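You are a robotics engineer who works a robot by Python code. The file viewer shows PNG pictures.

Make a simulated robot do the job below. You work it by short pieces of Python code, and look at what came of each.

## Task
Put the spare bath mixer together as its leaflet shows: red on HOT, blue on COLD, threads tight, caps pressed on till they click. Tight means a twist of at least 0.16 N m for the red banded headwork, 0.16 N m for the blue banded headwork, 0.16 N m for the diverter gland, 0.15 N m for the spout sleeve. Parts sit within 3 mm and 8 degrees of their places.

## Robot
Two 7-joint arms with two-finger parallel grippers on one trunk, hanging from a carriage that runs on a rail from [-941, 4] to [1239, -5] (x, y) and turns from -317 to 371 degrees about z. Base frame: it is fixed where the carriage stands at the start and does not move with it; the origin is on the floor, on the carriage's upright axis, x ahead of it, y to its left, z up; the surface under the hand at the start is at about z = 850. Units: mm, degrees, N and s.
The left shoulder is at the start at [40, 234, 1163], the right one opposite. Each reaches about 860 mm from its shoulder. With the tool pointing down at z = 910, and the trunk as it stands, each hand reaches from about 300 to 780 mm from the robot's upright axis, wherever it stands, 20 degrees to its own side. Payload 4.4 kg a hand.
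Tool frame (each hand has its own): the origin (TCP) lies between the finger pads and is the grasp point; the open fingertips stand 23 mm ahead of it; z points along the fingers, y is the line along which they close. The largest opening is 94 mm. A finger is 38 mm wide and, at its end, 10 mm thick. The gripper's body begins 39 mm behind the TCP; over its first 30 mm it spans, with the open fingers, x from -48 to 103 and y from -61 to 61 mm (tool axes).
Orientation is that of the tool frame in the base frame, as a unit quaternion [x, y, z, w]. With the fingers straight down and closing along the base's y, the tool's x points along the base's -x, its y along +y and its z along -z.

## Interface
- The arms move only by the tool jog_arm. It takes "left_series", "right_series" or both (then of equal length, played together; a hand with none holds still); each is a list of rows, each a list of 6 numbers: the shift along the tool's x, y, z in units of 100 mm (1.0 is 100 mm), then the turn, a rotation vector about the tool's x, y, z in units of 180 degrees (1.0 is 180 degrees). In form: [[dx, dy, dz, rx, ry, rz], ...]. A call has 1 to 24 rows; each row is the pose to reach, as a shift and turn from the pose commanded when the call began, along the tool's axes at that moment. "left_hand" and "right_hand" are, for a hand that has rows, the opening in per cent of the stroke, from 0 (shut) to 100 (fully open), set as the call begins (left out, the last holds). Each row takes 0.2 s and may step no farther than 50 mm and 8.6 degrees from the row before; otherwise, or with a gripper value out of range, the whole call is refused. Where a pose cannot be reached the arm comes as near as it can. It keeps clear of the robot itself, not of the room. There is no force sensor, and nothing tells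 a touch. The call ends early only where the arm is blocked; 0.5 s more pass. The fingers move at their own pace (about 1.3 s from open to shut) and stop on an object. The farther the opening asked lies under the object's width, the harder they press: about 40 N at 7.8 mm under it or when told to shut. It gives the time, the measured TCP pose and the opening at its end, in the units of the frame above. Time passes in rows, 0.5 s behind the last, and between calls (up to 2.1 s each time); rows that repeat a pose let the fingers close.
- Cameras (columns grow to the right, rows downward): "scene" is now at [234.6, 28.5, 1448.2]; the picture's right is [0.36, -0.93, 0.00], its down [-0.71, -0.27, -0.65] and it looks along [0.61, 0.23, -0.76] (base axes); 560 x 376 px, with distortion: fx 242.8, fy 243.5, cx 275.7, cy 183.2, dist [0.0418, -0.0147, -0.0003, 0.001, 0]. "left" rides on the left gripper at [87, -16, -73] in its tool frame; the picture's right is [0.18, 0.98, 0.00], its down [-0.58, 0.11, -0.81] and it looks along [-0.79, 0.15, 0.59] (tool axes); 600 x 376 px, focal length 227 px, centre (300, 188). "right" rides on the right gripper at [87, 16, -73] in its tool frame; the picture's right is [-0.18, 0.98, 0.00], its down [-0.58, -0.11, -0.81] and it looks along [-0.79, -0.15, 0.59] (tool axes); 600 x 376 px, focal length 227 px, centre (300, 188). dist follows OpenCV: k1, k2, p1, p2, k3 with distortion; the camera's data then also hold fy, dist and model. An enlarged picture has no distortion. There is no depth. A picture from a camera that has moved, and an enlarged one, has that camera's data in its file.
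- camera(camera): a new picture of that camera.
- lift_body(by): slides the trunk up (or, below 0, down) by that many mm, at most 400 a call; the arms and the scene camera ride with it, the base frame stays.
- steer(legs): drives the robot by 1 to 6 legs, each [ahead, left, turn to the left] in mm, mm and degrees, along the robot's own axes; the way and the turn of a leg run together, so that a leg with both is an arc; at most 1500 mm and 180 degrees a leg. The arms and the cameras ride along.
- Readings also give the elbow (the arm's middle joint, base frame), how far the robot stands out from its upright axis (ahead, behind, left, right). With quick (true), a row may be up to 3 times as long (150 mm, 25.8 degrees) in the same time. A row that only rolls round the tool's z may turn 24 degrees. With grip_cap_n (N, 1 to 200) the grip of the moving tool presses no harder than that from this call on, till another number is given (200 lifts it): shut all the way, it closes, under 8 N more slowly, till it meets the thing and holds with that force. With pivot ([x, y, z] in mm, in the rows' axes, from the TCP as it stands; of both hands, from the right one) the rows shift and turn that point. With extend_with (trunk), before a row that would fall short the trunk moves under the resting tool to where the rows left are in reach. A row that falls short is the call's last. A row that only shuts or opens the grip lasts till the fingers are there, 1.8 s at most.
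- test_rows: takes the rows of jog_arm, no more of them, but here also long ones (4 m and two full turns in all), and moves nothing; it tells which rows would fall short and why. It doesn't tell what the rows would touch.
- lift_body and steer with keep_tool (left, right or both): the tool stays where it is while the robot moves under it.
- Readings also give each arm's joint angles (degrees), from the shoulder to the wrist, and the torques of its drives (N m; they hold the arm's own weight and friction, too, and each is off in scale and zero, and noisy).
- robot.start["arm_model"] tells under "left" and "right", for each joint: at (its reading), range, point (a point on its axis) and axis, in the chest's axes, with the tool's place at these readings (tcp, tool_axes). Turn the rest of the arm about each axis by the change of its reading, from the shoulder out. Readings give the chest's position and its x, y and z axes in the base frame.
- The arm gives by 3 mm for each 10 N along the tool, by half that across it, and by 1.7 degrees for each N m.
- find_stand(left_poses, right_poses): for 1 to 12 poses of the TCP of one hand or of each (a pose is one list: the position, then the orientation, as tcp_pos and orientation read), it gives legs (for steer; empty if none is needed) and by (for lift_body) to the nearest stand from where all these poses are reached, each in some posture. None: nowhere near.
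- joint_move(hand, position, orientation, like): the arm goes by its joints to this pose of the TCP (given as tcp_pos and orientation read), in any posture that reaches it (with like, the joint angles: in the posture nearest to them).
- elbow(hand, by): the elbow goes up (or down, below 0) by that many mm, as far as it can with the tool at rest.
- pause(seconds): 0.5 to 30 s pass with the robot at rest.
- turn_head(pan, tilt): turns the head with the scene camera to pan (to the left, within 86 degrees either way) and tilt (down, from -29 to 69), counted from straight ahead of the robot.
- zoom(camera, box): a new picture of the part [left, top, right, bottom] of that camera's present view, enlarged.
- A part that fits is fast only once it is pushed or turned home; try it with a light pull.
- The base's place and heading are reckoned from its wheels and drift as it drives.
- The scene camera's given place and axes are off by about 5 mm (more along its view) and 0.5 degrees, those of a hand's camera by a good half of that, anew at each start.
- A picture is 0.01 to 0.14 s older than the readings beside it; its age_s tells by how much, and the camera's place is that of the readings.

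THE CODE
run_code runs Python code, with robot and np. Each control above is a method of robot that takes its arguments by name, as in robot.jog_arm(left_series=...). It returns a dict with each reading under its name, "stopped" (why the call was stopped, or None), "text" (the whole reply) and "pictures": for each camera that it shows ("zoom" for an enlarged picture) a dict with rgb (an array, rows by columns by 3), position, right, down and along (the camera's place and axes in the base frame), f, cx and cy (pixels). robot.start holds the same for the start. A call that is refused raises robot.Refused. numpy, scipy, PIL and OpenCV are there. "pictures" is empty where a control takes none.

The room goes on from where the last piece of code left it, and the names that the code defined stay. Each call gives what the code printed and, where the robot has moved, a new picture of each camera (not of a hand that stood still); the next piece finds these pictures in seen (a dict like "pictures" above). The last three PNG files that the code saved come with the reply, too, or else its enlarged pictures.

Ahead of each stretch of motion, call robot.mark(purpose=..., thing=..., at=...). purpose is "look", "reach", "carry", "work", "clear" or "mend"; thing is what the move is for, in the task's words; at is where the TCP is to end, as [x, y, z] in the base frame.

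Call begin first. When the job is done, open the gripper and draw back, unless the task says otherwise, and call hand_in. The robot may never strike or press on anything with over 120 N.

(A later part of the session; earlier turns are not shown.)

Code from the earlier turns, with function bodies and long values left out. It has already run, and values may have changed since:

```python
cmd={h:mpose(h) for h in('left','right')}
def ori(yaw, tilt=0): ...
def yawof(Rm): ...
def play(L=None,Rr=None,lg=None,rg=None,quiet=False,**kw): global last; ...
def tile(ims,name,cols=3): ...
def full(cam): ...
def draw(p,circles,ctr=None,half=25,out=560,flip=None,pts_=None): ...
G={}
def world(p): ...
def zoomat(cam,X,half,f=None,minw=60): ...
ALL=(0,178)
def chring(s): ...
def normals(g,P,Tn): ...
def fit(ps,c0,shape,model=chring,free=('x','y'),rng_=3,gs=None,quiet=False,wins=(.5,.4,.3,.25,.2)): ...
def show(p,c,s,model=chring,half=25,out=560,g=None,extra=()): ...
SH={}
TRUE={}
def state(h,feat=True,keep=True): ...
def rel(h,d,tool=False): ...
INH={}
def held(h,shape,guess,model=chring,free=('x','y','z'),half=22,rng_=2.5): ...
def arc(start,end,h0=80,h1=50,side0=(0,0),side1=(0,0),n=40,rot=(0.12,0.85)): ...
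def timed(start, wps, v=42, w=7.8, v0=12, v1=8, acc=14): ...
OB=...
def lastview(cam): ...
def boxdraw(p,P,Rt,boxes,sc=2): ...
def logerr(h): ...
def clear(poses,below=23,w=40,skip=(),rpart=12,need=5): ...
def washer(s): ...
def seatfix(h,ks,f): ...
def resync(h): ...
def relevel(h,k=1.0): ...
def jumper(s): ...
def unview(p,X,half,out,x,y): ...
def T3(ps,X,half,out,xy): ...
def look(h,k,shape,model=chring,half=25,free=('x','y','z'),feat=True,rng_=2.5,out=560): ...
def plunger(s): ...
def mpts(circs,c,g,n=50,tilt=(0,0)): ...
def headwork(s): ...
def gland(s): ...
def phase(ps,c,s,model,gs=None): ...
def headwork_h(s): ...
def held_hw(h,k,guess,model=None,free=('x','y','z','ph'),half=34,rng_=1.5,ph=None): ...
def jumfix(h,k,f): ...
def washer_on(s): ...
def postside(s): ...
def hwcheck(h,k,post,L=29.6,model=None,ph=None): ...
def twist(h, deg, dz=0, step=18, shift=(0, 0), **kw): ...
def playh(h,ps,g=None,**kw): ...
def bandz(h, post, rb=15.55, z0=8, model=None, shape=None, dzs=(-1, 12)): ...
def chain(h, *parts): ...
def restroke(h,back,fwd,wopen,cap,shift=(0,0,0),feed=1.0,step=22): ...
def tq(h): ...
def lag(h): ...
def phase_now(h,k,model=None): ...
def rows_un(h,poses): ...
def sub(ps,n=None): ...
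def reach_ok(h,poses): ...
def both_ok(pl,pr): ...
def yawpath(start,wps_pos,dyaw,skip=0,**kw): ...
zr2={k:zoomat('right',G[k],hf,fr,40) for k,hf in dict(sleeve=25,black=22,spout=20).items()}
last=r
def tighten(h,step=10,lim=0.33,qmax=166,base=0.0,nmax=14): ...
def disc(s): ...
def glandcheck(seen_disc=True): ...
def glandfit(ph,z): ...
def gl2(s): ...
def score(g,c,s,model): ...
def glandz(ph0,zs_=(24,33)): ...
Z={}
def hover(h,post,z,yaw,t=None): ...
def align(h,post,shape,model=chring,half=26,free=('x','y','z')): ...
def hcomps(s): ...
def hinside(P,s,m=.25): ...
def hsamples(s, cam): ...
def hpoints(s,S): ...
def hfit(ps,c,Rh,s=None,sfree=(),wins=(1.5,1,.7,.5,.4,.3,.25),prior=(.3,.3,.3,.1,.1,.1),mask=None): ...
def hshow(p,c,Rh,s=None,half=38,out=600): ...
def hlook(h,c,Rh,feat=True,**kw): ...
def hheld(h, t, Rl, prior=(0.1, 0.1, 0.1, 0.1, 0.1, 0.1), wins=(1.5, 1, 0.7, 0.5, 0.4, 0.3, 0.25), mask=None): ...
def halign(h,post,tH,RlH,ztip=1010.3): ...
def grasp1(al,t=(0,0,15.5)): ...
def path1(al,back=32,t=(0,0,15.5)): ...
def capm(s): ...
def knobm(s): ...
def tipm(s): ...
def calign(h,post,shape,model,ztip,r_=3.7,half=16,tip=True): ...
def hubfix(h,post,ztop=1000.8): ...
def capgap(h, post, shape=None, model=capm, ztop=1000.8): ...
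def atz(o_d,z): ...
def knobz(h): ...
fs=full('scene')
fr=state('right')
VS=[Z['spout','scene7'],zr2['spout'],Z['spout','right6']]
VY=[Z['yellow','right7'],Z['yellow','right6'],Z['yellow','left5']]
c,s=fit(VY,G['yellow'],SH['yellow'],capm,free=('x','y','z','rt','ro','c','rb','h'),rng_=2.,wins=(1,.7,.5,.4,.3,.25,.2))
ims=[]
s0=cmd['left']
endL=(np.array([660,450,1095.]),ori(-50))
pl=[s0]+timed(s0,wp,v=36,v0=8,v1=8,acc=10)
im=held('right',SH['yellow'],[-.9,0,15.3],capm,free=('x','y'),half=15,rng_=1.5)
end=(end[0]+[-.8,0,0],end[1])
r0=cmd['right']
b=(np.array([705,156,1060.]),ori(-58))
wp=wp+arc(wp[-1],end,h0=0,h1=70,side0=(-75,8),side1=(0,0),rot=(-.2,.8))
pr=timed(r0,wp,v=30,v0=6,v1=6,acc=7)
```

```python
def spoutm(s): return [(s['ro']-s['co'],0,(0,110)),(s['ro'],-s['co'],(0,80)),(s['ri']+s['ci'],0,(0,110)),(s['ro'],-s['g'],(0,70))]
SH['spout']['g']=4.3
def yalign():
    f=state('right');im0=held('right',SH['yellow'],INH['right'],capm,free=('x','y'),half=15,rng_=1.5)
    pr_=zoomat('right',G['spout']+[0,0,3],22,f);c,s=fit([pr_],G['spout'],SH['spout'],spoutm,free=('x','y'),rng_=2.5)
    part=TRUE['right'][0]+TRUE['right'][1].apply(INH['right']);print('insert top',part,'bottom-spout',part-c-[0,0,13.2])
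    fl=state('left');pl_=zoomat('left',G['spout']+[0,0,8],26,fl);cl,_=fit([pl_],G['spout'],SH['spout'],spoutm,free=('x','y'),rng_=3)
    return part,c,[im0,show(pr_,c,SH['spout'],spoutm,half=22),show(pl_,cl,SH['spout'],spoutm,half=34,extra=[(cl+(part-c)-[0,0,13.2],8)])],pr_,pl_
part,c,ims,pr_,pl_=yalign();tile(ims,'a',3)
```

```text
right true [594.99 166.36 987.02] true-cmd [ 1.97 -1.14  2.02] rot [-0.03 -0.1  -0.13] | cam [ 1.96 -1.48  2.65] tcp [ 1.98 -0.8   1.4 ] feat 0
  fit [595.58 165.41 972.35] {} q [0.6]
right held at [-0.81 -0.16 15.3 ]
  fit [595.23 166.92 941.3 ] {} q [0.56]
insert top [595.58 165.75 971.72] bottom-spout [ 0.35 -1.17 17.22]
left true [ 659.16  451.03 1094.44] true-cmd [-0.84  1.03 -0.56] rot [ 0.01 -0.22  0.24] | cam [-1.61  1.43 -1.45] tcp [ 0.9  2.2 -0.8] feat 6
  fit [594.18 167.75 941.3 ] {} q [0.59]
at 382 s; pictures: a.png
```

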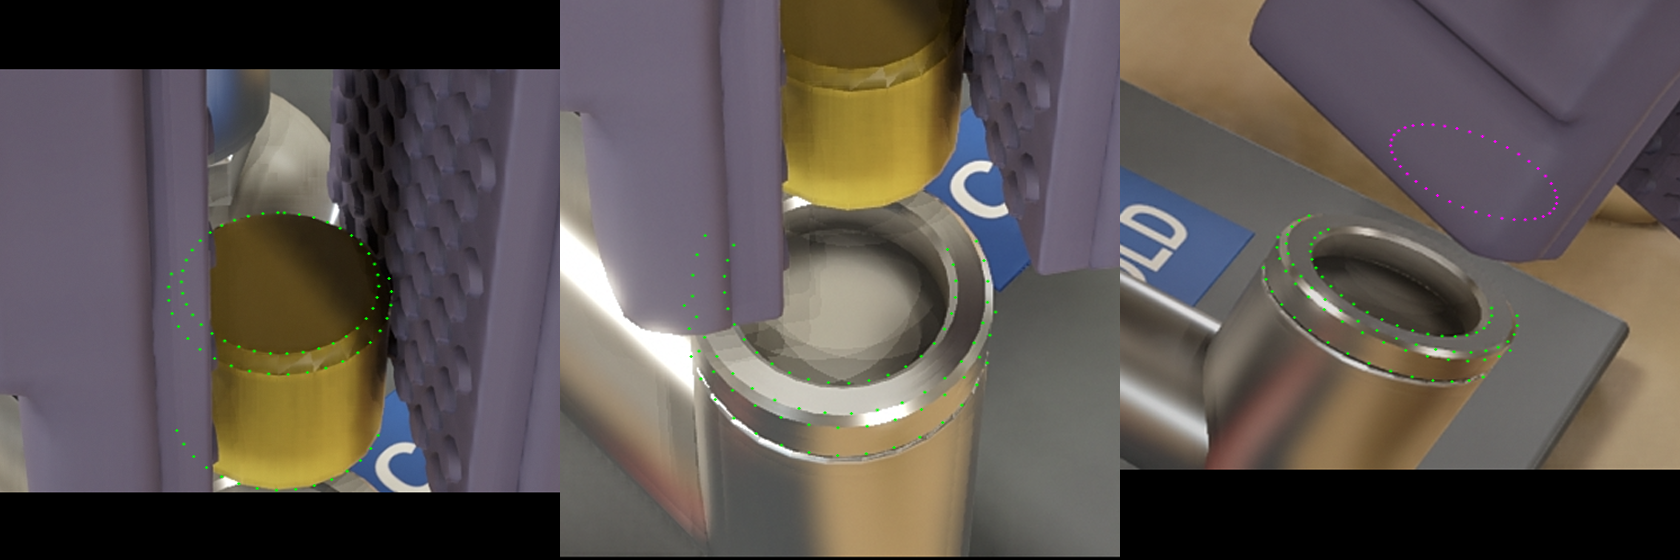

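```python
c,s=fit([pr_],c,SH['spout'],spoutm,free=('x','y','ro','ri','co','g'),rng_=0,wins=(.8,.6,.5,.4,.3,.25,.2));SH['spout']=s
d=(c-part)[:2]*.65;print(d)
robot.mark(purpose='carry',thing='yellow insert',at=[594,167,972])
playh('right',[rel('right',[*d*.7,-6]),rel('right',[*d,-11]),rel('right',[*d,-14])])
part,c,ims,pr_,pl_=yalign();tile(ims,'a',3)
```

```text
fit [594.72 167.4  941.3 ] {'ro': 11.721, 'ri': 7.784, 'co': 0.591, 'g': 4.346} q [0.72]
[-0.56  1.07]
right t 382.9 pos [592.7 168.3 972.3] yaw -35.3 dev [ 0.24 -0.27  1.3 ] [-0.03 -0.11 -0.28] grip 14.8 q [74.5, -9.3, -96.7, 103.1, -105.8, 89.6, -31.0] tq [17.27, -3.8, 8.27, 1.41, 0.02, 0.01, 0.17]
right true [592.8  167.89 972.1 ] true-cmd [ 0.33 -0.68  1.1 ] rot [-0.04 -0.05 -0.14] | cam [ 0.43 -1.08  0.9 ] tcp [ 0.24 -0.27  1.3 ] feat 0
  fit [593.46 166.87 956.6 ] {} q [0.57]
right held at [-0.8  -0.17 15.3 ]
  fit [593.61 167.15 941.3 ] {} q [0.45]
insert top [593.36 167.28 956.8 ] bottom-spout [-0.25  0.13  2.3 ]
left true [ 659.2   451.14 1094.42] true-cmd [-0.8   1.14 -0.58] rot [ 0.   -0.21  0.24] | cam [-1.61  1.43 -1.45] tcp [ 0.8  2.3 -0.8] feat 6
  fit [594.28 168.62 941.3 ] {} q [0.43]
at 383 s; pictures: scene, right, a.png
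```

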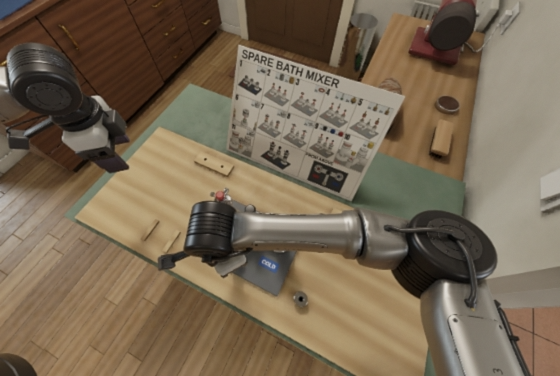

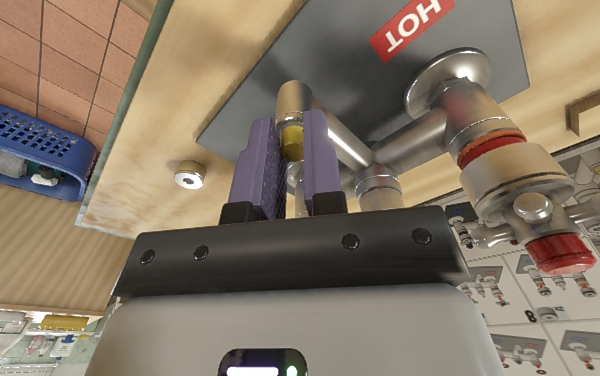

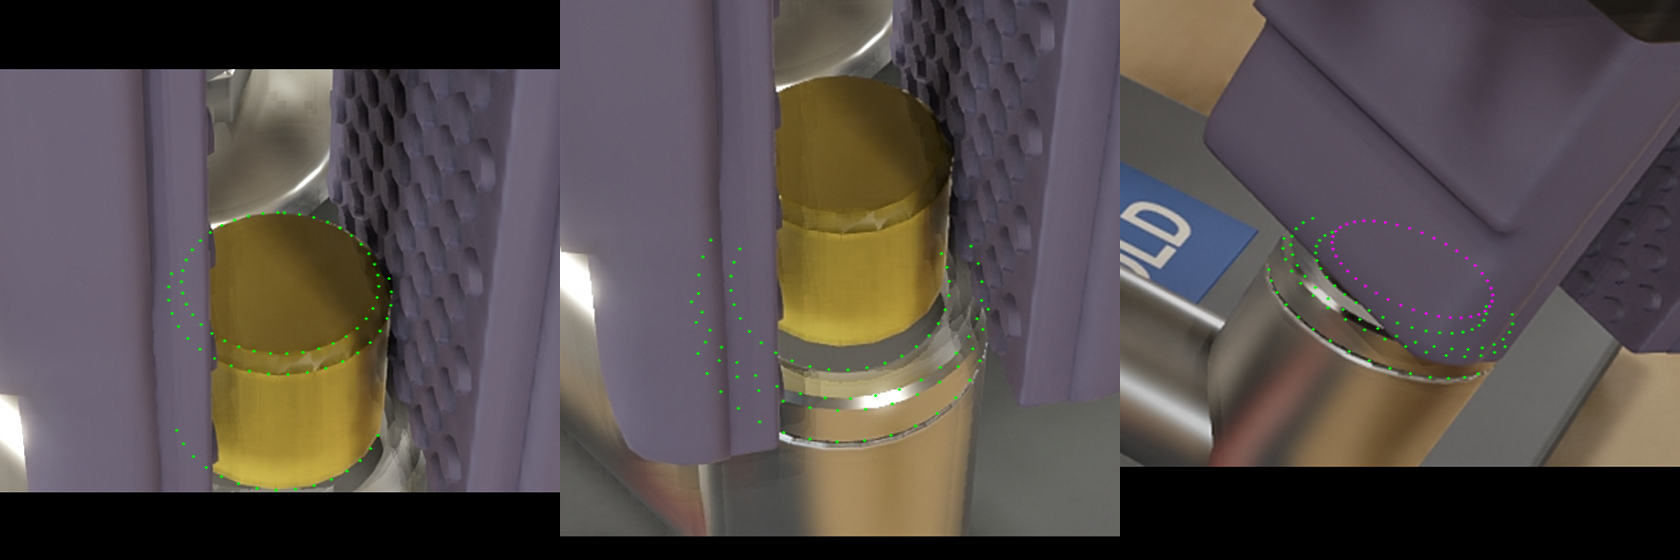

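```python
robot.mark(purpose='carry',thing='yellow insert',at=[593,168,965])
playh('right',[rel('right',[.15,-.05,-2]),rel('right',[.2,-.1,-4]),rel('right',[.2,-.1,-6]),rel('right',[.2,-.1,-7.6])])
part,c,ims,pr_,pl_=yalign();tile(ims,'a',3)
```

```text
right t 383.9 pos [595.3 168.3 963.8] yaw -35.2 dev [ 2.64 -0.17  0.4 ] [-0.25 -0.04 -0.17] grip 14.8 q [74.1, -9.4, -97.4, 102.5, -106.4, 89.1, -31.3] tq [16.41, -3.86, 8.23, 1.13, -0.01, -0.51, 0.11]
right true [594.95 167.83 964.5 ] true-cmd [ 2.29 -0.64  1.1 ] rot [-0.19 -0.09 -0.18] | cam [ 1.95 -1.11  1.81] tcp [ 2.64 -0.17  0.4 ] feat 0
  fit [595.17 166.71 949.91] {} q [0.42]
right held at [-0.79 -0.18 15.3 ]
  fit [594.85 167.55 941.3 ] {} q [0.45]
insert top [595.52 167.18 949.21] bottom-spout [ 0.67 -0.37 -5.29]
left true [ 659.8   450.93 1094.57] true-cmd [-0.2   0.93 -0.43] rot [-0.04 -0.07  0.21] | cam [-0.72  0.24 -1.97] tcp [-0.3  2.3  0.3] feat 6
  fit [593.56 169.64 941.3 ] {} q [0.15]
at 384 s; pictures: scene, right, a.png
```

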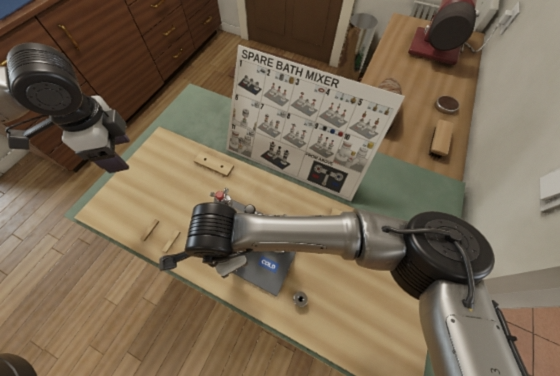

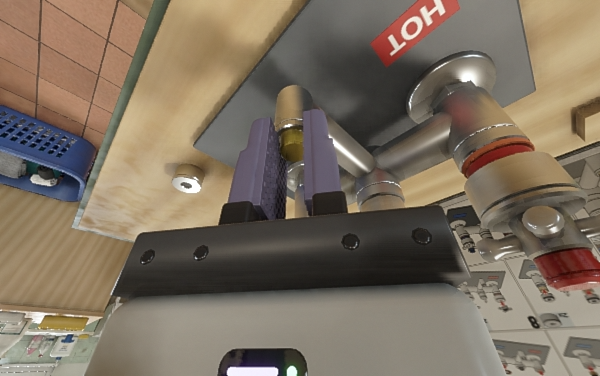

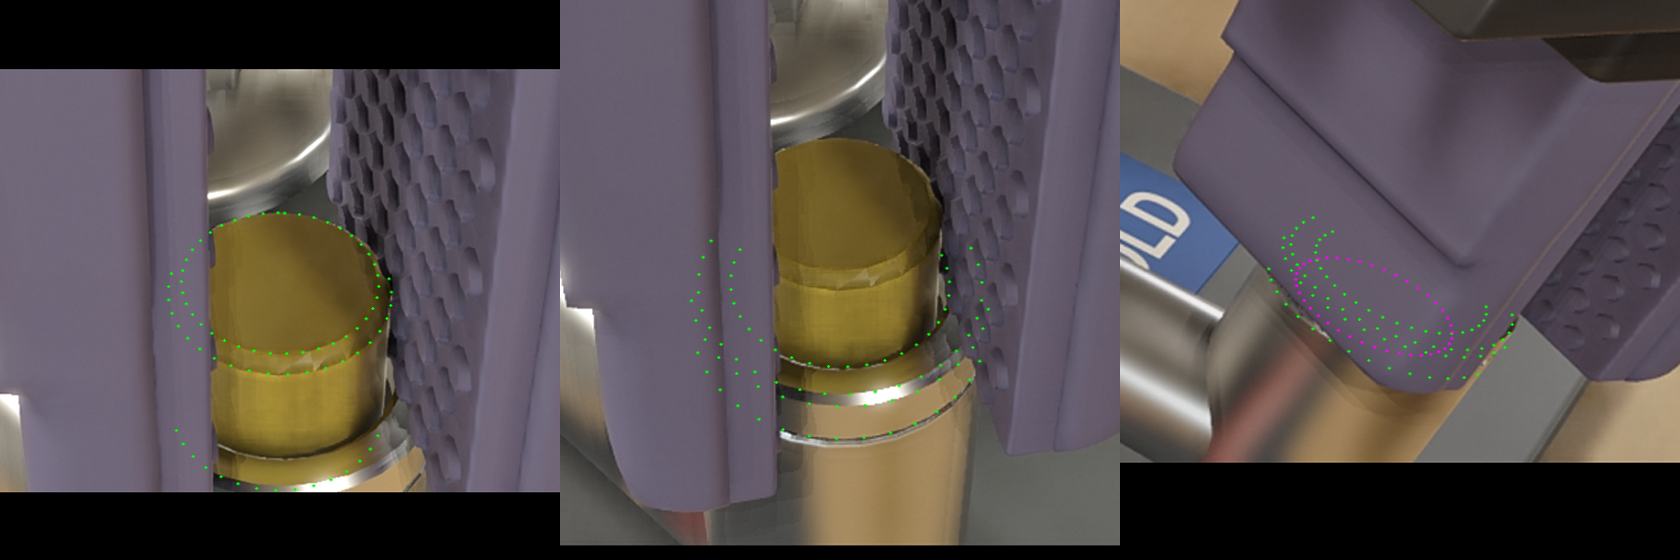

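```python
OB['spout']=[*G['spout'][:2],12,941.5];OB['ins']=[*G['spout'][:2],8,950]
r0=cmd['right'];tr=np.r_[G['sleeve'][:2],914.]
wp=[(r0[0]+[0,0,z],r0[1]) for z in (4,10,16)]+arc((r0[0]+[0,0,16],r0[1]),(tr,ori(35)),h0=42,h1=95,side0=(-4,-25),side1=(0,8),rot=(.12,.9))
pr=[r0]*2+timed(r0,wp,v=36,v0=7,v1=6,acc=9)
clear(pr[4:],w=46,skip=('sleeve',),need=4);assert reach_ok('right',pr);print([np.round(np.r_[p,yawof(q)]) for p,q in pr])
robot.mark(purpose='reach',thing='spout sleeve',at=[float(x) for x in tr])
playh('right',pr,g=46)
f=state('right');p=zoomat('right',G['sleeve'],24,f)
c,s=fit([p],G['sleeve'],SH['sleeve'],chring,free=('x','y','ro','ri','co','ci'),rng_=3);print(TRUE['right'][1].inv().apply(c-TRUE['right'][0]))
ims=[show(p,c,s,half=24,out=700)];pS=p;cS=c;sS=s
fl=state('left');fs=full('scene');ps=[zoomat('left',G['spout']+[0,0,5],22,fl),zoomat('scene',G['spout']+[0,0,5],22,fs)]
ims+=[draw(q,[(G['spout']+[0,0,8],7)],half=22,out=550) for q in ps];tile(ims,'a',3)
```

```text
clearance (23.9, 'ins', 'part', 0.0) of 13
[array([593., 168., 963., -35.]), array([593., 168., 963., -35.]), array([593., 168., 970., -35.]), array([592., 165., 984., -35.]), array([591., 144., 997., -34.]), array([ 590.,  123., 1001.,  -26.]), array([ 589.,  107., 1002.,  -19.]), array([ 589.,   92., 1001.,  -11.]), array([589.,  78., 999.,  -4.]), array([588.,  65., 995.,   4.]), array([588.,  51., 990.,  11.]), array([588.,  38., 983.,  19.]), array([588.,  23., 973.,  27.]), array([588.,   7., 955.,  33.]), array([588.,  -4., 934.,  35.]), array([588.,  -7., 920.,  35.]), array([587.,  -8., 914.,  35.])]
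right t 388.4 pos [589.1  -7.  912.9] yaw 35.2 dev [ 1.6   0.62 -1.1 ] [ 0.4  -0.12  0.17] grip 45.6 q [76.6, 15.6, -110.6, 126.7, -115.4, 78.9, -98.8] tq [17.15, -1.3, 6.65, 1.83, 0.05, -0.01, 0.15]
right true [588.6   -6.54 913.58] true-cmd [ 1.1   1.08 -0.42] rot [ 0.34 -0.03  0.27] | cam [0.6  1.54 0.26] tcp [ 1.6   0.62 -1.1 ] feat 0
  fit [588.11  -7.35 879.11] {'ro': 15.875, 'ri': 5.97, 'co': 0.596, 'ci': 0.554} q [0.93]
[ 1.   -0.53 34.46]
left true [ 659.57  451.26 1094.69] true-cmd [-0.43  1.26 -0.31] rot [-0.03 -0.07  0.21] | cam [-0.93  0.66 -1.89] tcp [-0.5  2.7  0.4] feat 6
at 388 s; pictures: scene, right
```

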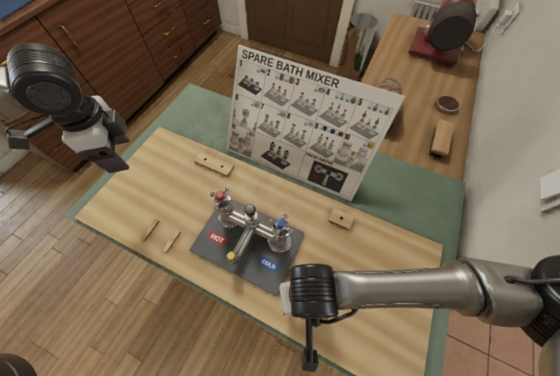

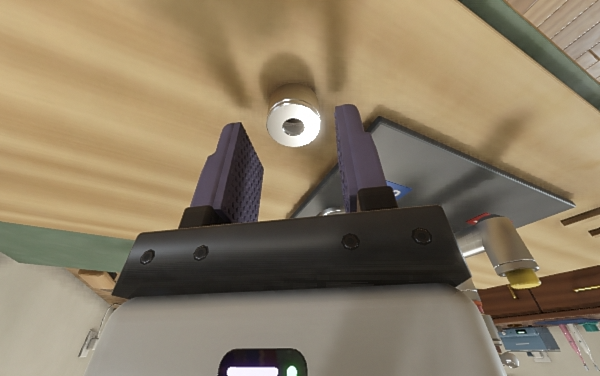

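```python
ps.append(zoomat('right',G['spout']+[0,0,3],24,f))
ims=[show(pS,cS,sS,half=22,out=800),draw(pS,[(cS,.1)],half=22,out=800)];tile(ims,'c',2)
ims=[draw(q,[(G['spout']+[0,0,8],7),(G['spout'],11.3)],half=22,out=550) for q in ps if q is not None];tile(ims,'b',3)
```

```text
at 388 s; pictures: c.png, b.png
```

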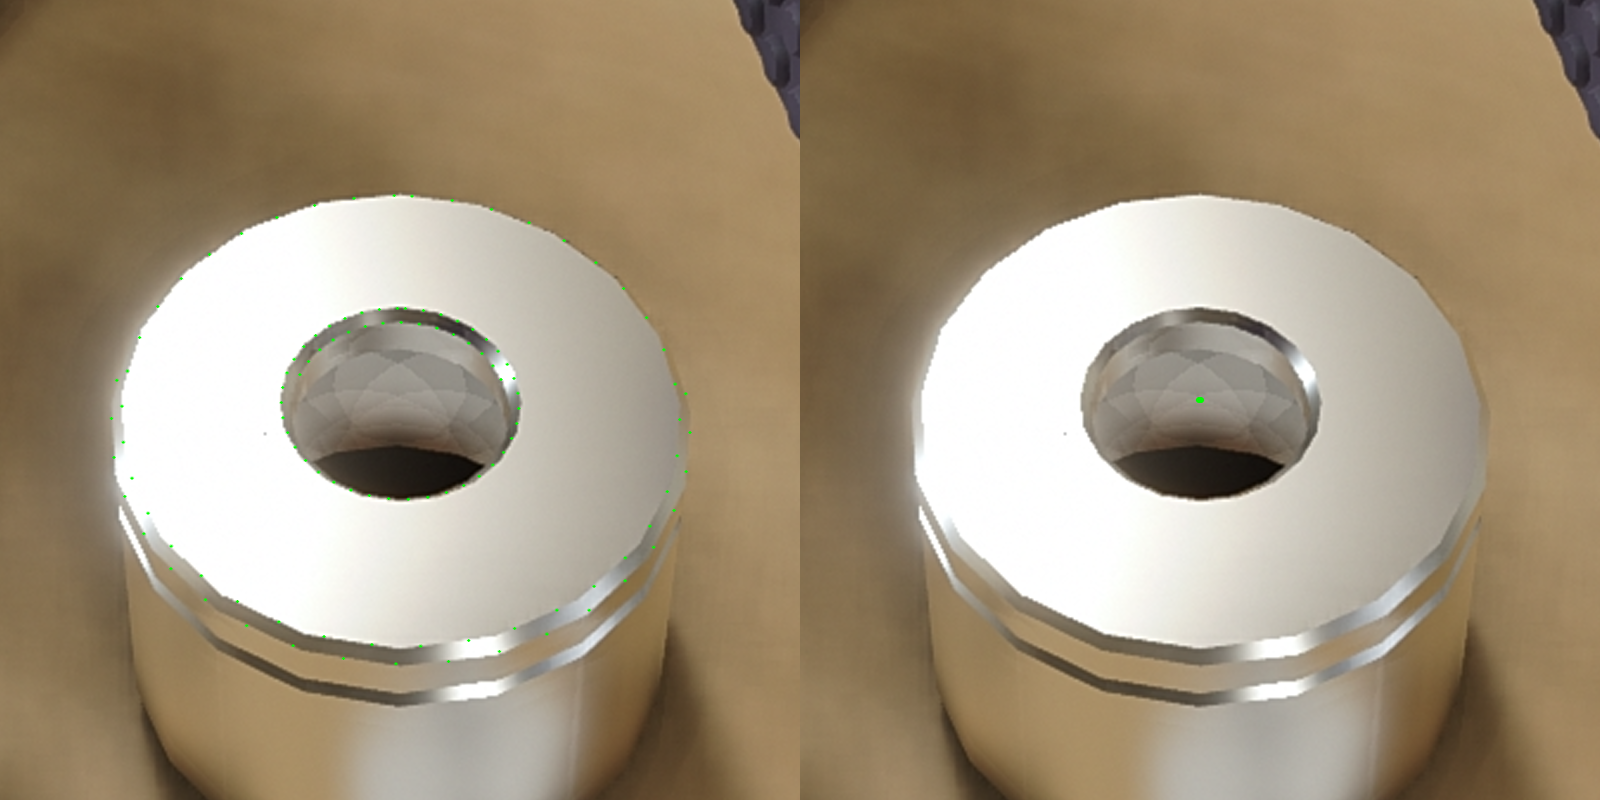

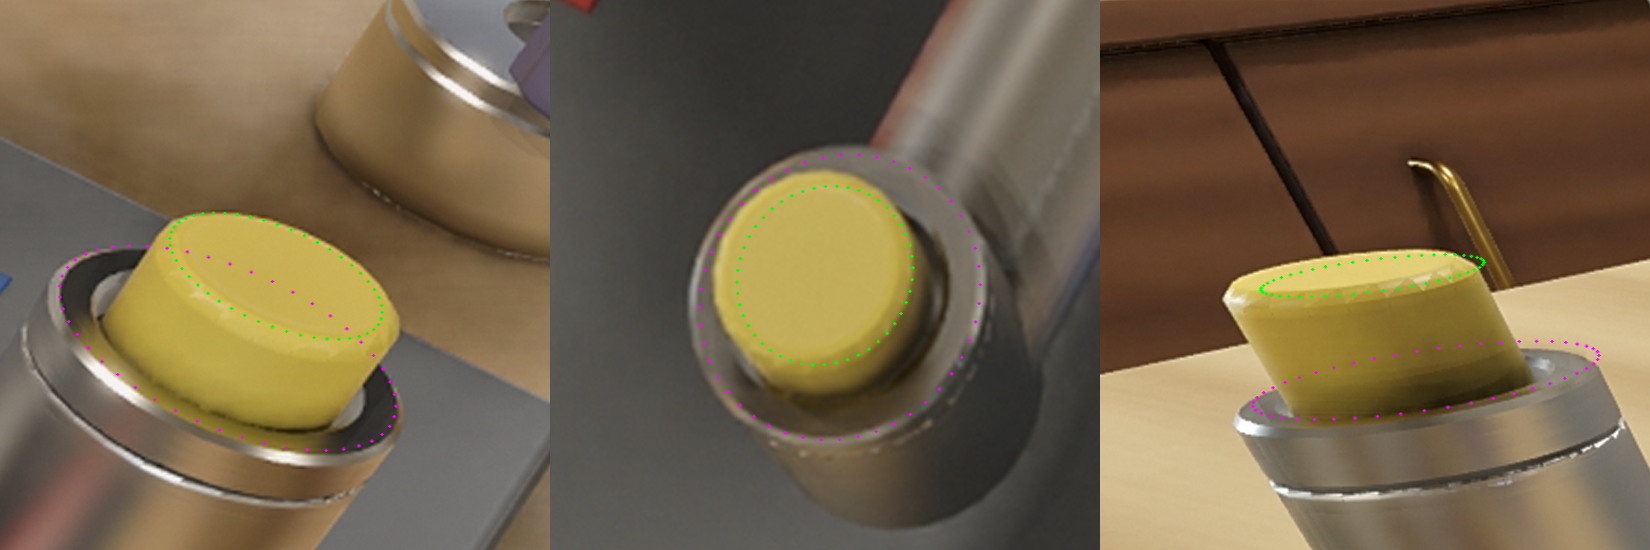

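```python
SH['sleeve']=sS;G['sleeve']=cS
robot.mark(purpose='reach',thing='spout sleeve',at=[588,-7,890])
playh('right',[rel('right',[.3,-.2,7],True),rel('right',[.5,-.3,15],True),rel('right',[.5,-.3,21],True),rel('right',[.5,-.3,23.8],True)])
t,im0,p=look('right','sleeve',SH['sleeve'],chring,half=22,free=('x','y'))
if abs(t[1])<2 and abs(t[0])<2:
    playh('right',[cmd['right']],g=0,grip_cap_n=20,quiet=True);print(last['right_grip_width'])
    im=held('right',SH['sleeve'],t*[1,0,1],chring,free=('x','y'),half=22);tile([im0,im],'a',2)
```

```text
right t 389.5 pos [588.6  -8.  890.4] yaw 35.2 dev [1.34 0.16 0.2 ] [ 0.4  -0.12  0.17] grip 45.6 q [74.5, 15.6, -112.6, 124.7, -118.4, 77.5, -99.4] tq [17.07, -0.38, 6.49, 2.14, -0.03, -0.11, 0.11]
right true [588.05  -8.34 890.26] true-cmd [ 0.79 -0.18  0.06] rot [ 0.4  -0.04  0.16] | cam [ 0.24 -0.53 -0.08] tcp [1.34 0.16 0.2 ] feat 0
  fit [588.87  -7.69 879.11] {} q [0.79]
sleeve in tool [-1.    0.   11.15]
30.3
  fit [588.63  -8.42 878.99] {} q [0.72]
right held at [-0.98 -0.34 11.15]
at 391 s; pictures: scene, right, a.png
```

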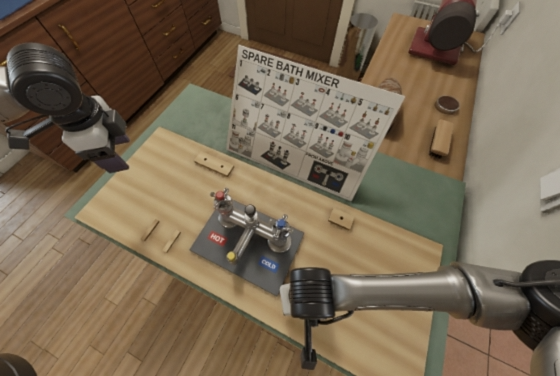

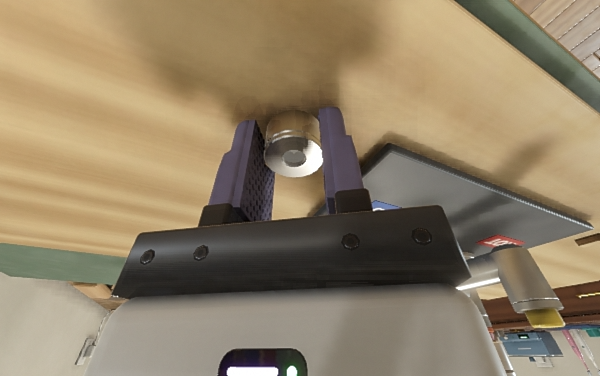

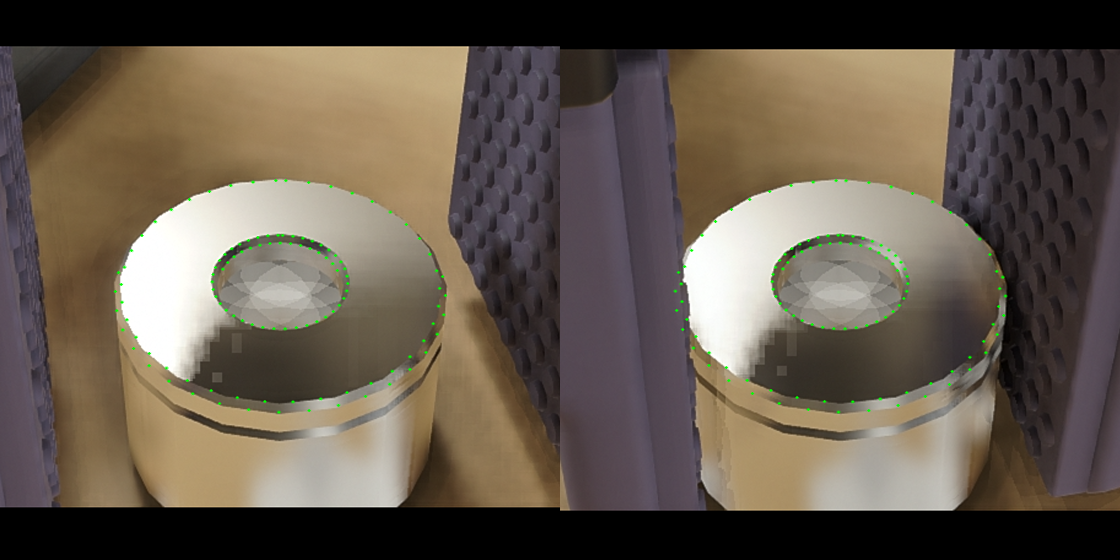

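```python
f=state('right');p1=zoomat('right',G['sleeve']-[0,0,8],30,f)
def slvm(s): return [(s['ro']-s['co'],0,ALL),(s['ro'],-s['co'],(0,60)),(s['ri']+s['ci'],0,ALL),(s['ro']-.3,-s['h'],(0,45))]
P,Rt=TRUE['right'];ims=[]
for z in(878.5,879.1,879.7,880.3,880.9):
    o=world(p1)['position'];X=np.array([588.6,-8.1,879.1]);X=o+(X-o)*(z-o[2])/(X[2]-o[2])
    c,s=fit([p1],X,dict(SH['sleeve'],h=z-860.7),slvm,free=('x','y','ro','ri','h'),rng_=0,wins=(1,.7,.5,.4,.3,.25),quiet=True)
    print(z,'bottom %.2f ro %.2f'%(z-s['h'],s['ro']),Rt.inv().apply(c-P))
tile([show(p1,c-[0,0,0],s,slvm,half=34,out=700)],'a',1)
```

```text
right true [588.16  -8.45 890.27] true-cmd [ 0.9  -0.29  0.07] rot [ 0.39 -0.06  0.15] | cam [ 0.36 -0.63 -0.06] tcp [1.44 0.06 0.2 ] feat 0
878.5 bottom 857.84 ro 16.11 [-1.64 -0.53 11.78]
879.1 bottom 858.60 ro 16.00 [-1.03 -0.39 11.17]
879.7 bottom 859.35 ro 15.89 [-0.41 -0.25 10.57]
880.3 bottom 860.10 ro 15.77 [ 0.21 -0.11  9.97]
880.9 bottom 860.84 ro 15.66 [0.83 0.03 9.37]
at 391 s; pictures: a.png
```

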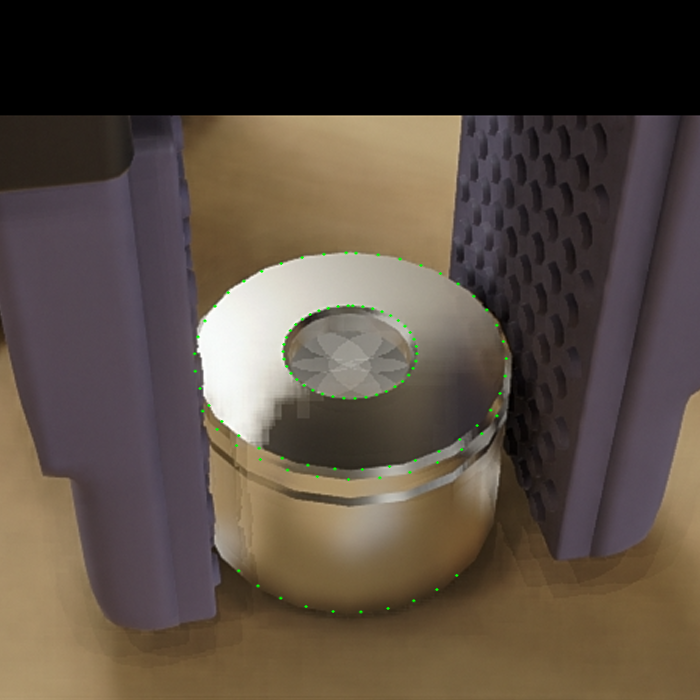

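```python
SH['sleeve']=dict(ro=15.7,ri=5.9,co=.6,ci=.55);INH['right']=np.array([.5,-.04,9.7]);G['spout']=np.array([594.1,167.1,941.0]);del OB['sleeve']
SH['spout']=dict(ro=11.9,ri=8.1,co=.6,ci=.7,g=4.35)
end=hover('right','spout',990,97);end=(end[0]+[-1.2,.3,0],end[1])
r0=cmd['right'];pr=timed(r0,arc(r0,end,h0=125,h1=32,side0=(0,5),side1=(0,-22),rot=(.1,.9)),v=32,v0=6,v1=6,acc=8)
clear(pr,below=30,w=32,rpart=16);assert reach_ok('right',pr);print([np.round(np.r_[p,yawof(q)]) for p,q in pr])
robot.mark(purpose='carry',thing='spout sleeve',at=[float(x) for x in end[0]])
playh('right',pr)
def sside(s): return [(s['ro'],-s['co'],(0,70)),(s['ro'],-s['g'],(0,70))]
def salign(model=spoutm):
    f=state('right');im0=held('right',SH['sleeve'],INH['right'],chring,free=('x','y'),half=22,rng_=1.5)
    p=zoomat('right',G['spout']+[0,0,3],24,f);c,s=fit([p],G['spout'],SH['spout'],model,free=('x','y'),rng_=2.5)
    part=TRUE['right'][0]+TRUE['right'][1].apply(INH['right']);print('sleeve top',part,'bottom-spout',part-c-[0,0,20.1],'tilt',TRUE['right'][1].apply([0,0,1]).round(4))
    return part,c,[im0,show(p,c,s,model,half=24)]
part,c,ims=salign();tile(ims,'a',2)
```

```text
clearance (10.0, 'ins', 'part', 13.0) of 14
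[array([587.,  -8., 896.,  35.]), array([587.,  -6., 910.,  35.]), array([587.,  -0., 930.,  35.]), array([588.,  13., 956.,  39.]), array([589.,  32., 976.,  46.]), array([589.,  48., 988.,  54.]), array([590.,  64., 996.,  62.]), array([ 590.,   80., 1001.,   69.]), array([ 591.,   97., 1005.,   77.]), array([ 591.,  114., 1006.,   85.]), array([ 592.,  133., 1005.,   92.]), array([ 593.,  152., 1001.,   97.]), array([593., 164., 994.,  97.]), array([593., 168., 990.,  97.])]
right t 394.1 pos [595.2 167.6 990.6] yaw 96.8 dev [ 2.4  -0.29  0.6 ] [-0.   -0.   -0.19] grip 30.3 q [85.6, -10.7, -102.0, 104.1, -97.1, 80.3, -160.5] tq [17.55, -1.5, 8.61, -0.3, -0.02, -0.09, 0.13]
right true [593.27 167.05 990.68] true-cmd [ 0.47 -0.84  0.68] rot [-0.15 -0.05 -0.17] | cam [-1.11 -1.7   0.77] tcp [ 2.4  -0.29  0.6 ] feat 1
  fit [591.81 165.69 981.07] {} q [0.81]
right held at [ 0.49 -0.05  9.7 ]
  fit [594.31 166.56 941.  ] {} q [0.63]
sleeve top [593.39 166.54 980.98] bottom-spout [-0.92 -0.02 19.88] tilt [ 0. -0. -1.]
at 394 s; pictures: scene, right, a.png
```

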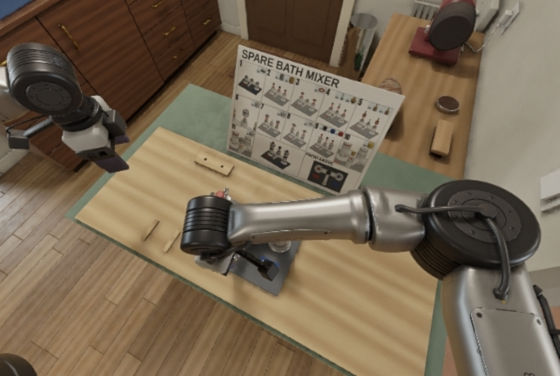

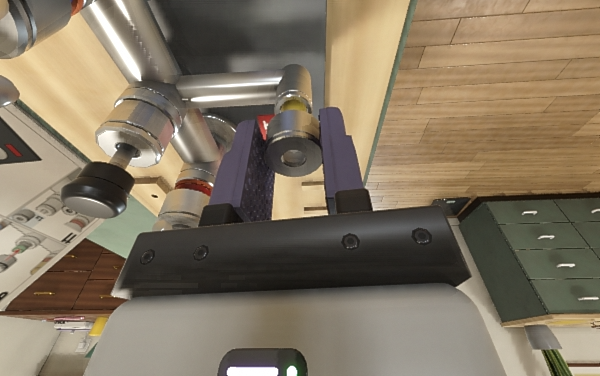

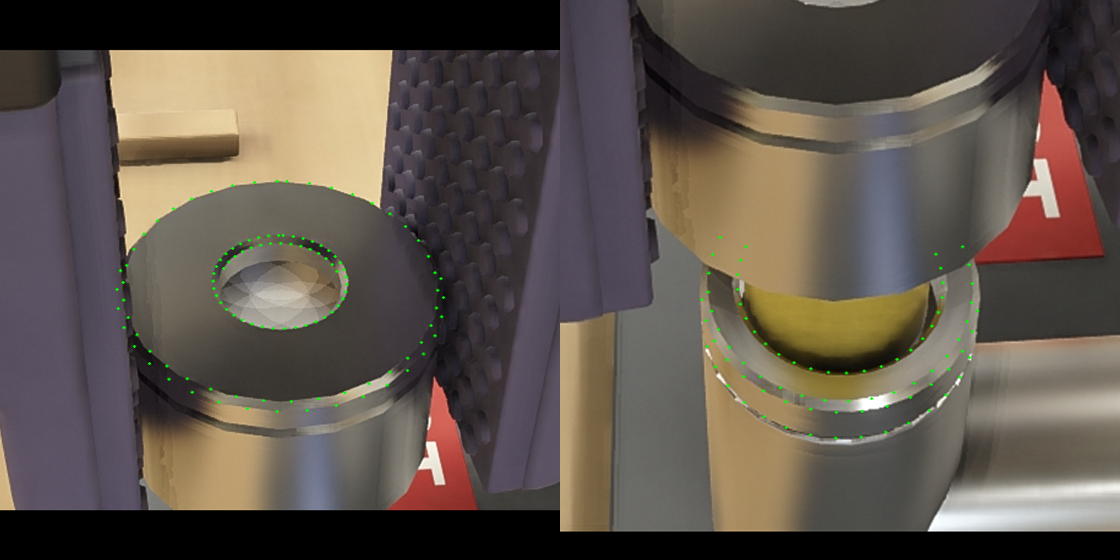

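```python
robot.mark(purpose='carry',thing='spout sleeve',at=[594,167,973])
playh('right',[rel('right',[.4,0,-6]),rel('right',[.55,0,-12]),rel('right',[.55,0,-16.5])])
part,c,ims=salign(sside)
def sleft(part,c):
    fl=state('left');p=zoomat('left',G['spout']+[0,0,10],28,fl)
    cl,_=fit([p],G['spout'],SH['spout'],sside,free=('x','y'),rng_=2.5)
    return draw(p,[(cl-[0,0,4.35],11.9),(cl+part-c-[0,0,20.1],15.5),(cl+part-c,15.1)],ctr=cl+[0,0,10],half=28)
tile(ims+[sleft(part,c)],'a',3)
```

```text
right t 395.0 pos [595.3 167.3 974.3] yaw 96.8 dev [ 1.95 -0.59  0.8 ] [-0.09  0.08 -0.19] grip 30.3 q [84.2, -10.8, -103.6, 103.2, -98.6, 79.2, -160.8] tq [17.4, -1.35, 8.41, -0.09, -0.07, -0.04, 0.13]
right true [594.52 166.5  974.14] true-cmd [ 1.17 -1.39  0.64] rot [-0.04 -0.02 -0.12] | cam [ 0.05 -1.85  0.54] tcp [ 1.95 -0.59  0.8 ] feat 1
  fit [593.5  165.56 964.34] {} q [0.8]
right held at [ 0.49 -0.05  9.7 ]
  fit [591.8  165.66 941.  ] {} q [0.33]
sleeve top [594.63 166.01 964.44] bottom-spout [2.83 0.35 3.34] tilt [ 0. -0. -1.]
left true [ 659.55  451.4  1094.7 ] true-cmd [-0.45  1.4  -0.3 ] rot [-0.02 -0.07  0.22] | cam [-0.92  0.67 -1.9 ] tcp [-0.5  2.8  0.5] feat 6
  fit [594.21 166.99 941.  ] {} q [0.76]
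at 395 s; pictures: scene, right, a.png
```

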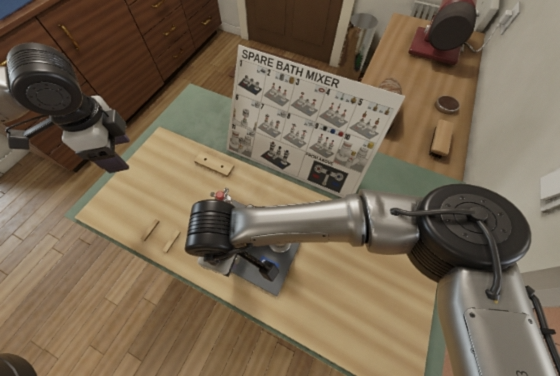

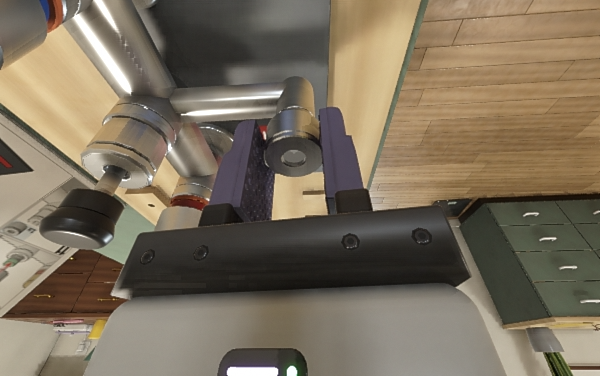

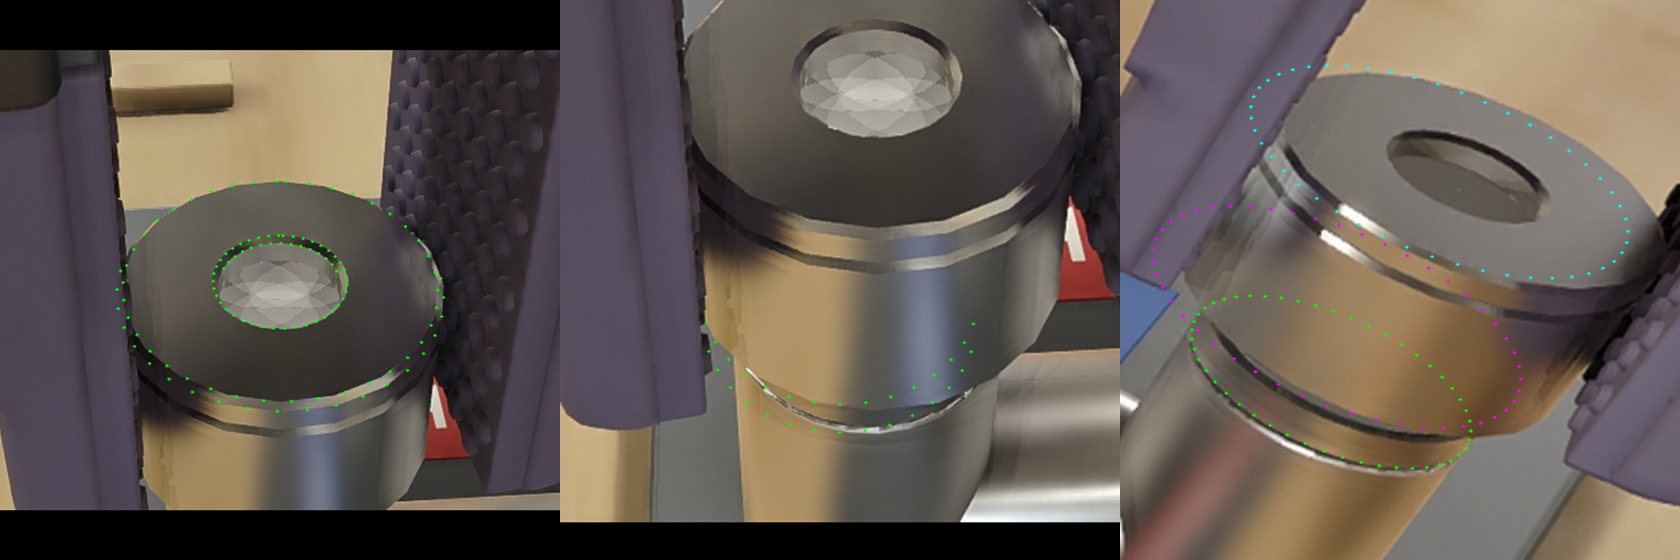

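```python
def groove(s): return [(s['ro'],-s['g'],(0,55))]
def salign2():
    f=state('right');part=TRUE['right'][0]+TRUE['right'][1].apply(INH['right'])
    p=zoomat('right',G['spout']+[0,0,3],24,f);c,s=fit([p],G['spout']+[.2,-.6,0],SH['spout'],groove,free=('x','y'),rng_=1.2,quiet=True)
    fl=state('left');q=zoomat('left',G['spout']+[0,0,10],28,fl)
    cl,_=fit([q],G['spout'],SH['spout'],groove,free=('x','y'),rng_=1.5,quiet=True)
    cs,_=fit([q],np.r_[cl[:2],part[2]],SH['sleeve'],chring,free=('x','y'),rng_=2.5,quiet=True)
    print('right: sleeve-spout',part-c,'| left',cs-cl)
    return [show(p,c,s,groove,half=24),show(q,cs,SH['sleeve'],half=32,extra=[(cl-[0,0,4.35],11.9)])]
tile(salign2(),'a',2)
```

```text
right true [594.52 166.5  974.14] true-cmd [ 1.17 -1.39  0.64] rot [-0.04 -0.02 -0.12] | cam [ 0.05 -1.85  0.54] tcp [ 1.95 -0.59  0.8 ] feat 1
left true [ 659.55  451.39 1094.7 ] true-cmd [-0.45  1.39 -0.3 ] rot [-0.02 -0.07  0.22] | cam [-0.92  0.67 -1.9 ] tcp [-0.5  2.8  0.5] feat 6
right: sleeve-spout [ 0.65  0.07 23.44] | left [ 0.24 -1.52 23.44]
at 395 s; pictures: a.png
```

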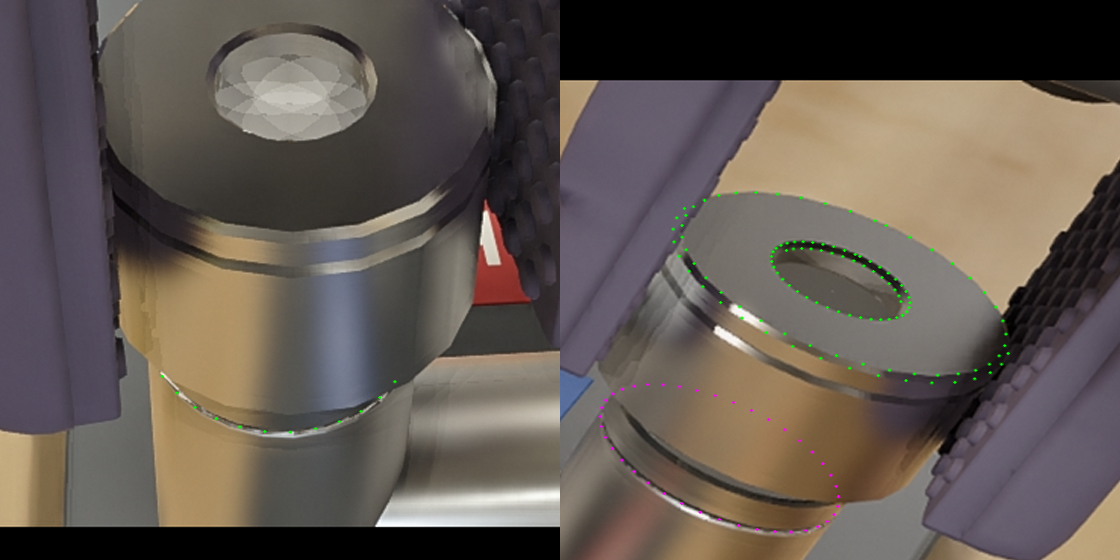

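```python
robot.mark(purpose='carry',thing='spout sleeve',at=[594,167,965])
playh('right',[rel('right',[-.15,.25,-2.5]),rel('right',[-.2,.3,-5]),rel('right',[-.2,.3,-7.5]),rel('right',[-.2,.3,-9.5])])
def sleevez():
    f=state('right');im0=held('right',SH['sleeve'],INH['right'],chring,free=('x','y'),half=22,rng_=1.5)
    part=TRUE['right'][0]+TRUE['right'][1].apply(INH['right']);print('sleeve top',part)
    fl=full('left');q=zoomat('left',G['spout']+[0,0,4],28,fl)
    return [im0,draw(q,[(np.r_[G['spout'][:2],part[2]],15.1),(np.r_[G['spout'][:2],part[2]-20.1],15.5)],ctr=G['spout']+[0,0,4],half=28)]
tile(sleevez(),'a',2)
```

```text
right t 395.9 pos [595.2 168.8 966.1] yaw 96.8 dev [2.05 0.61 2.1 ] [-0.17  0.15 -0.19] grip 30.2 q [83.6, -11.1, -104.4, 102.6, -99.2, 78.7, -160.9] tq [16.39, -2.49, 7.85, -0.53, -0.21, -0.42, 0.17]
right true [594.44 167.68 965.86] true-cmd [ 1.29 -0.52  1.86] rot [-0.   -0.06 -0.2 ] | cam [ 0.81 -1.21  2.7 ] tcp [2.05 0.61 2.1 ] feat 1
  fit [594.13 166.14 957.  ] {} q [0.81]
right held at [ 0.85 -0.06  9.7 ]
sleeve top [594.61 166.83 956.16]
at 396 s; pictures: scene, right, a.png
```

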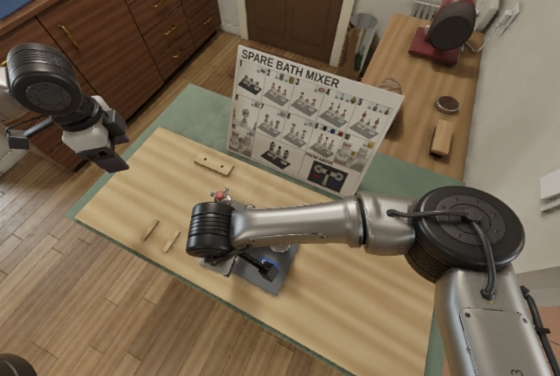

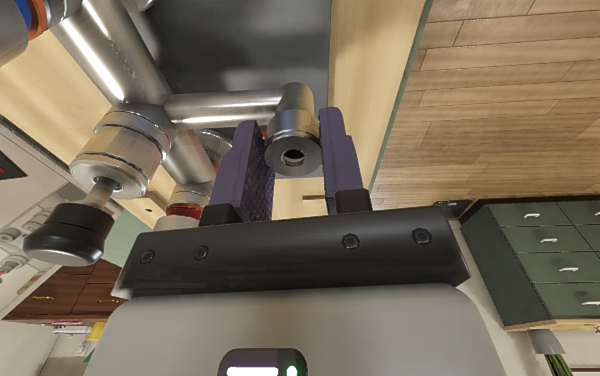

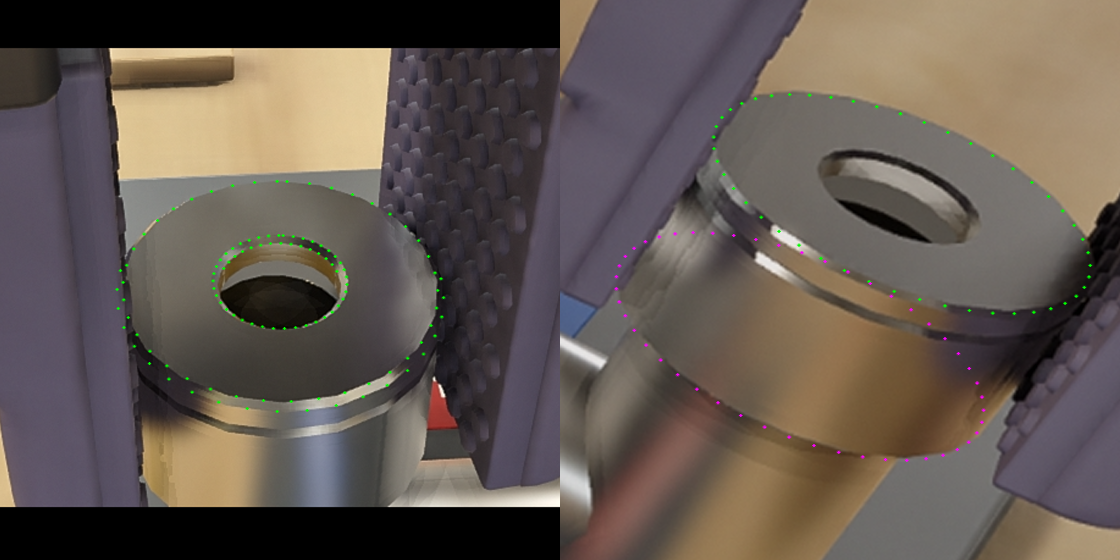

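```python
ps=chain('right',lambda:[rel('right',[0,0,-.7])],lambda:twist('right',198,step=20))
clear([(p-[0,0,4],q) for p,q in ps],w=46,skip=('spout','ins'));assert reach_ok('right',ps)
robot.mark(purpose='work',thing='spout sleeve',at=[594,167,964])
playh('right',ps);turned=198
tile(sleevez(),'a',2)
```

```text
clearance (12.5, 'hh', 'cam', 11.0) of 12
right t 398.7 pos [594.4 167.7 965.5] yaw -100.9 dev [ 1.25 -0.49  2.2 ] [-0.23  0.1   0.13] grip 30.2 q [66.5, -8.6, -91.4, 102.6, -112.1, 97.1, 31.3] tq [15.98, -6.19, 7.93, 1.17, -0.43, -0.77, 0.14]
right true [594.41 167.03 965.93] true-cmd [ 1.26 -1.16  2.63] rot [-0.25  0.17  0.31] | cam [ 1.27 -1.83  3.06] tcp [ 1.25 -0.49  2.2 ] feat 0
  fit [594.47 167.01 956.65] {} q [0.81]
right held at [ 0.7  -0.05  9.7 ]
sleeve top [594.46 167.68 956.22]
at 399 s; pictures: scene, right, a.png
```

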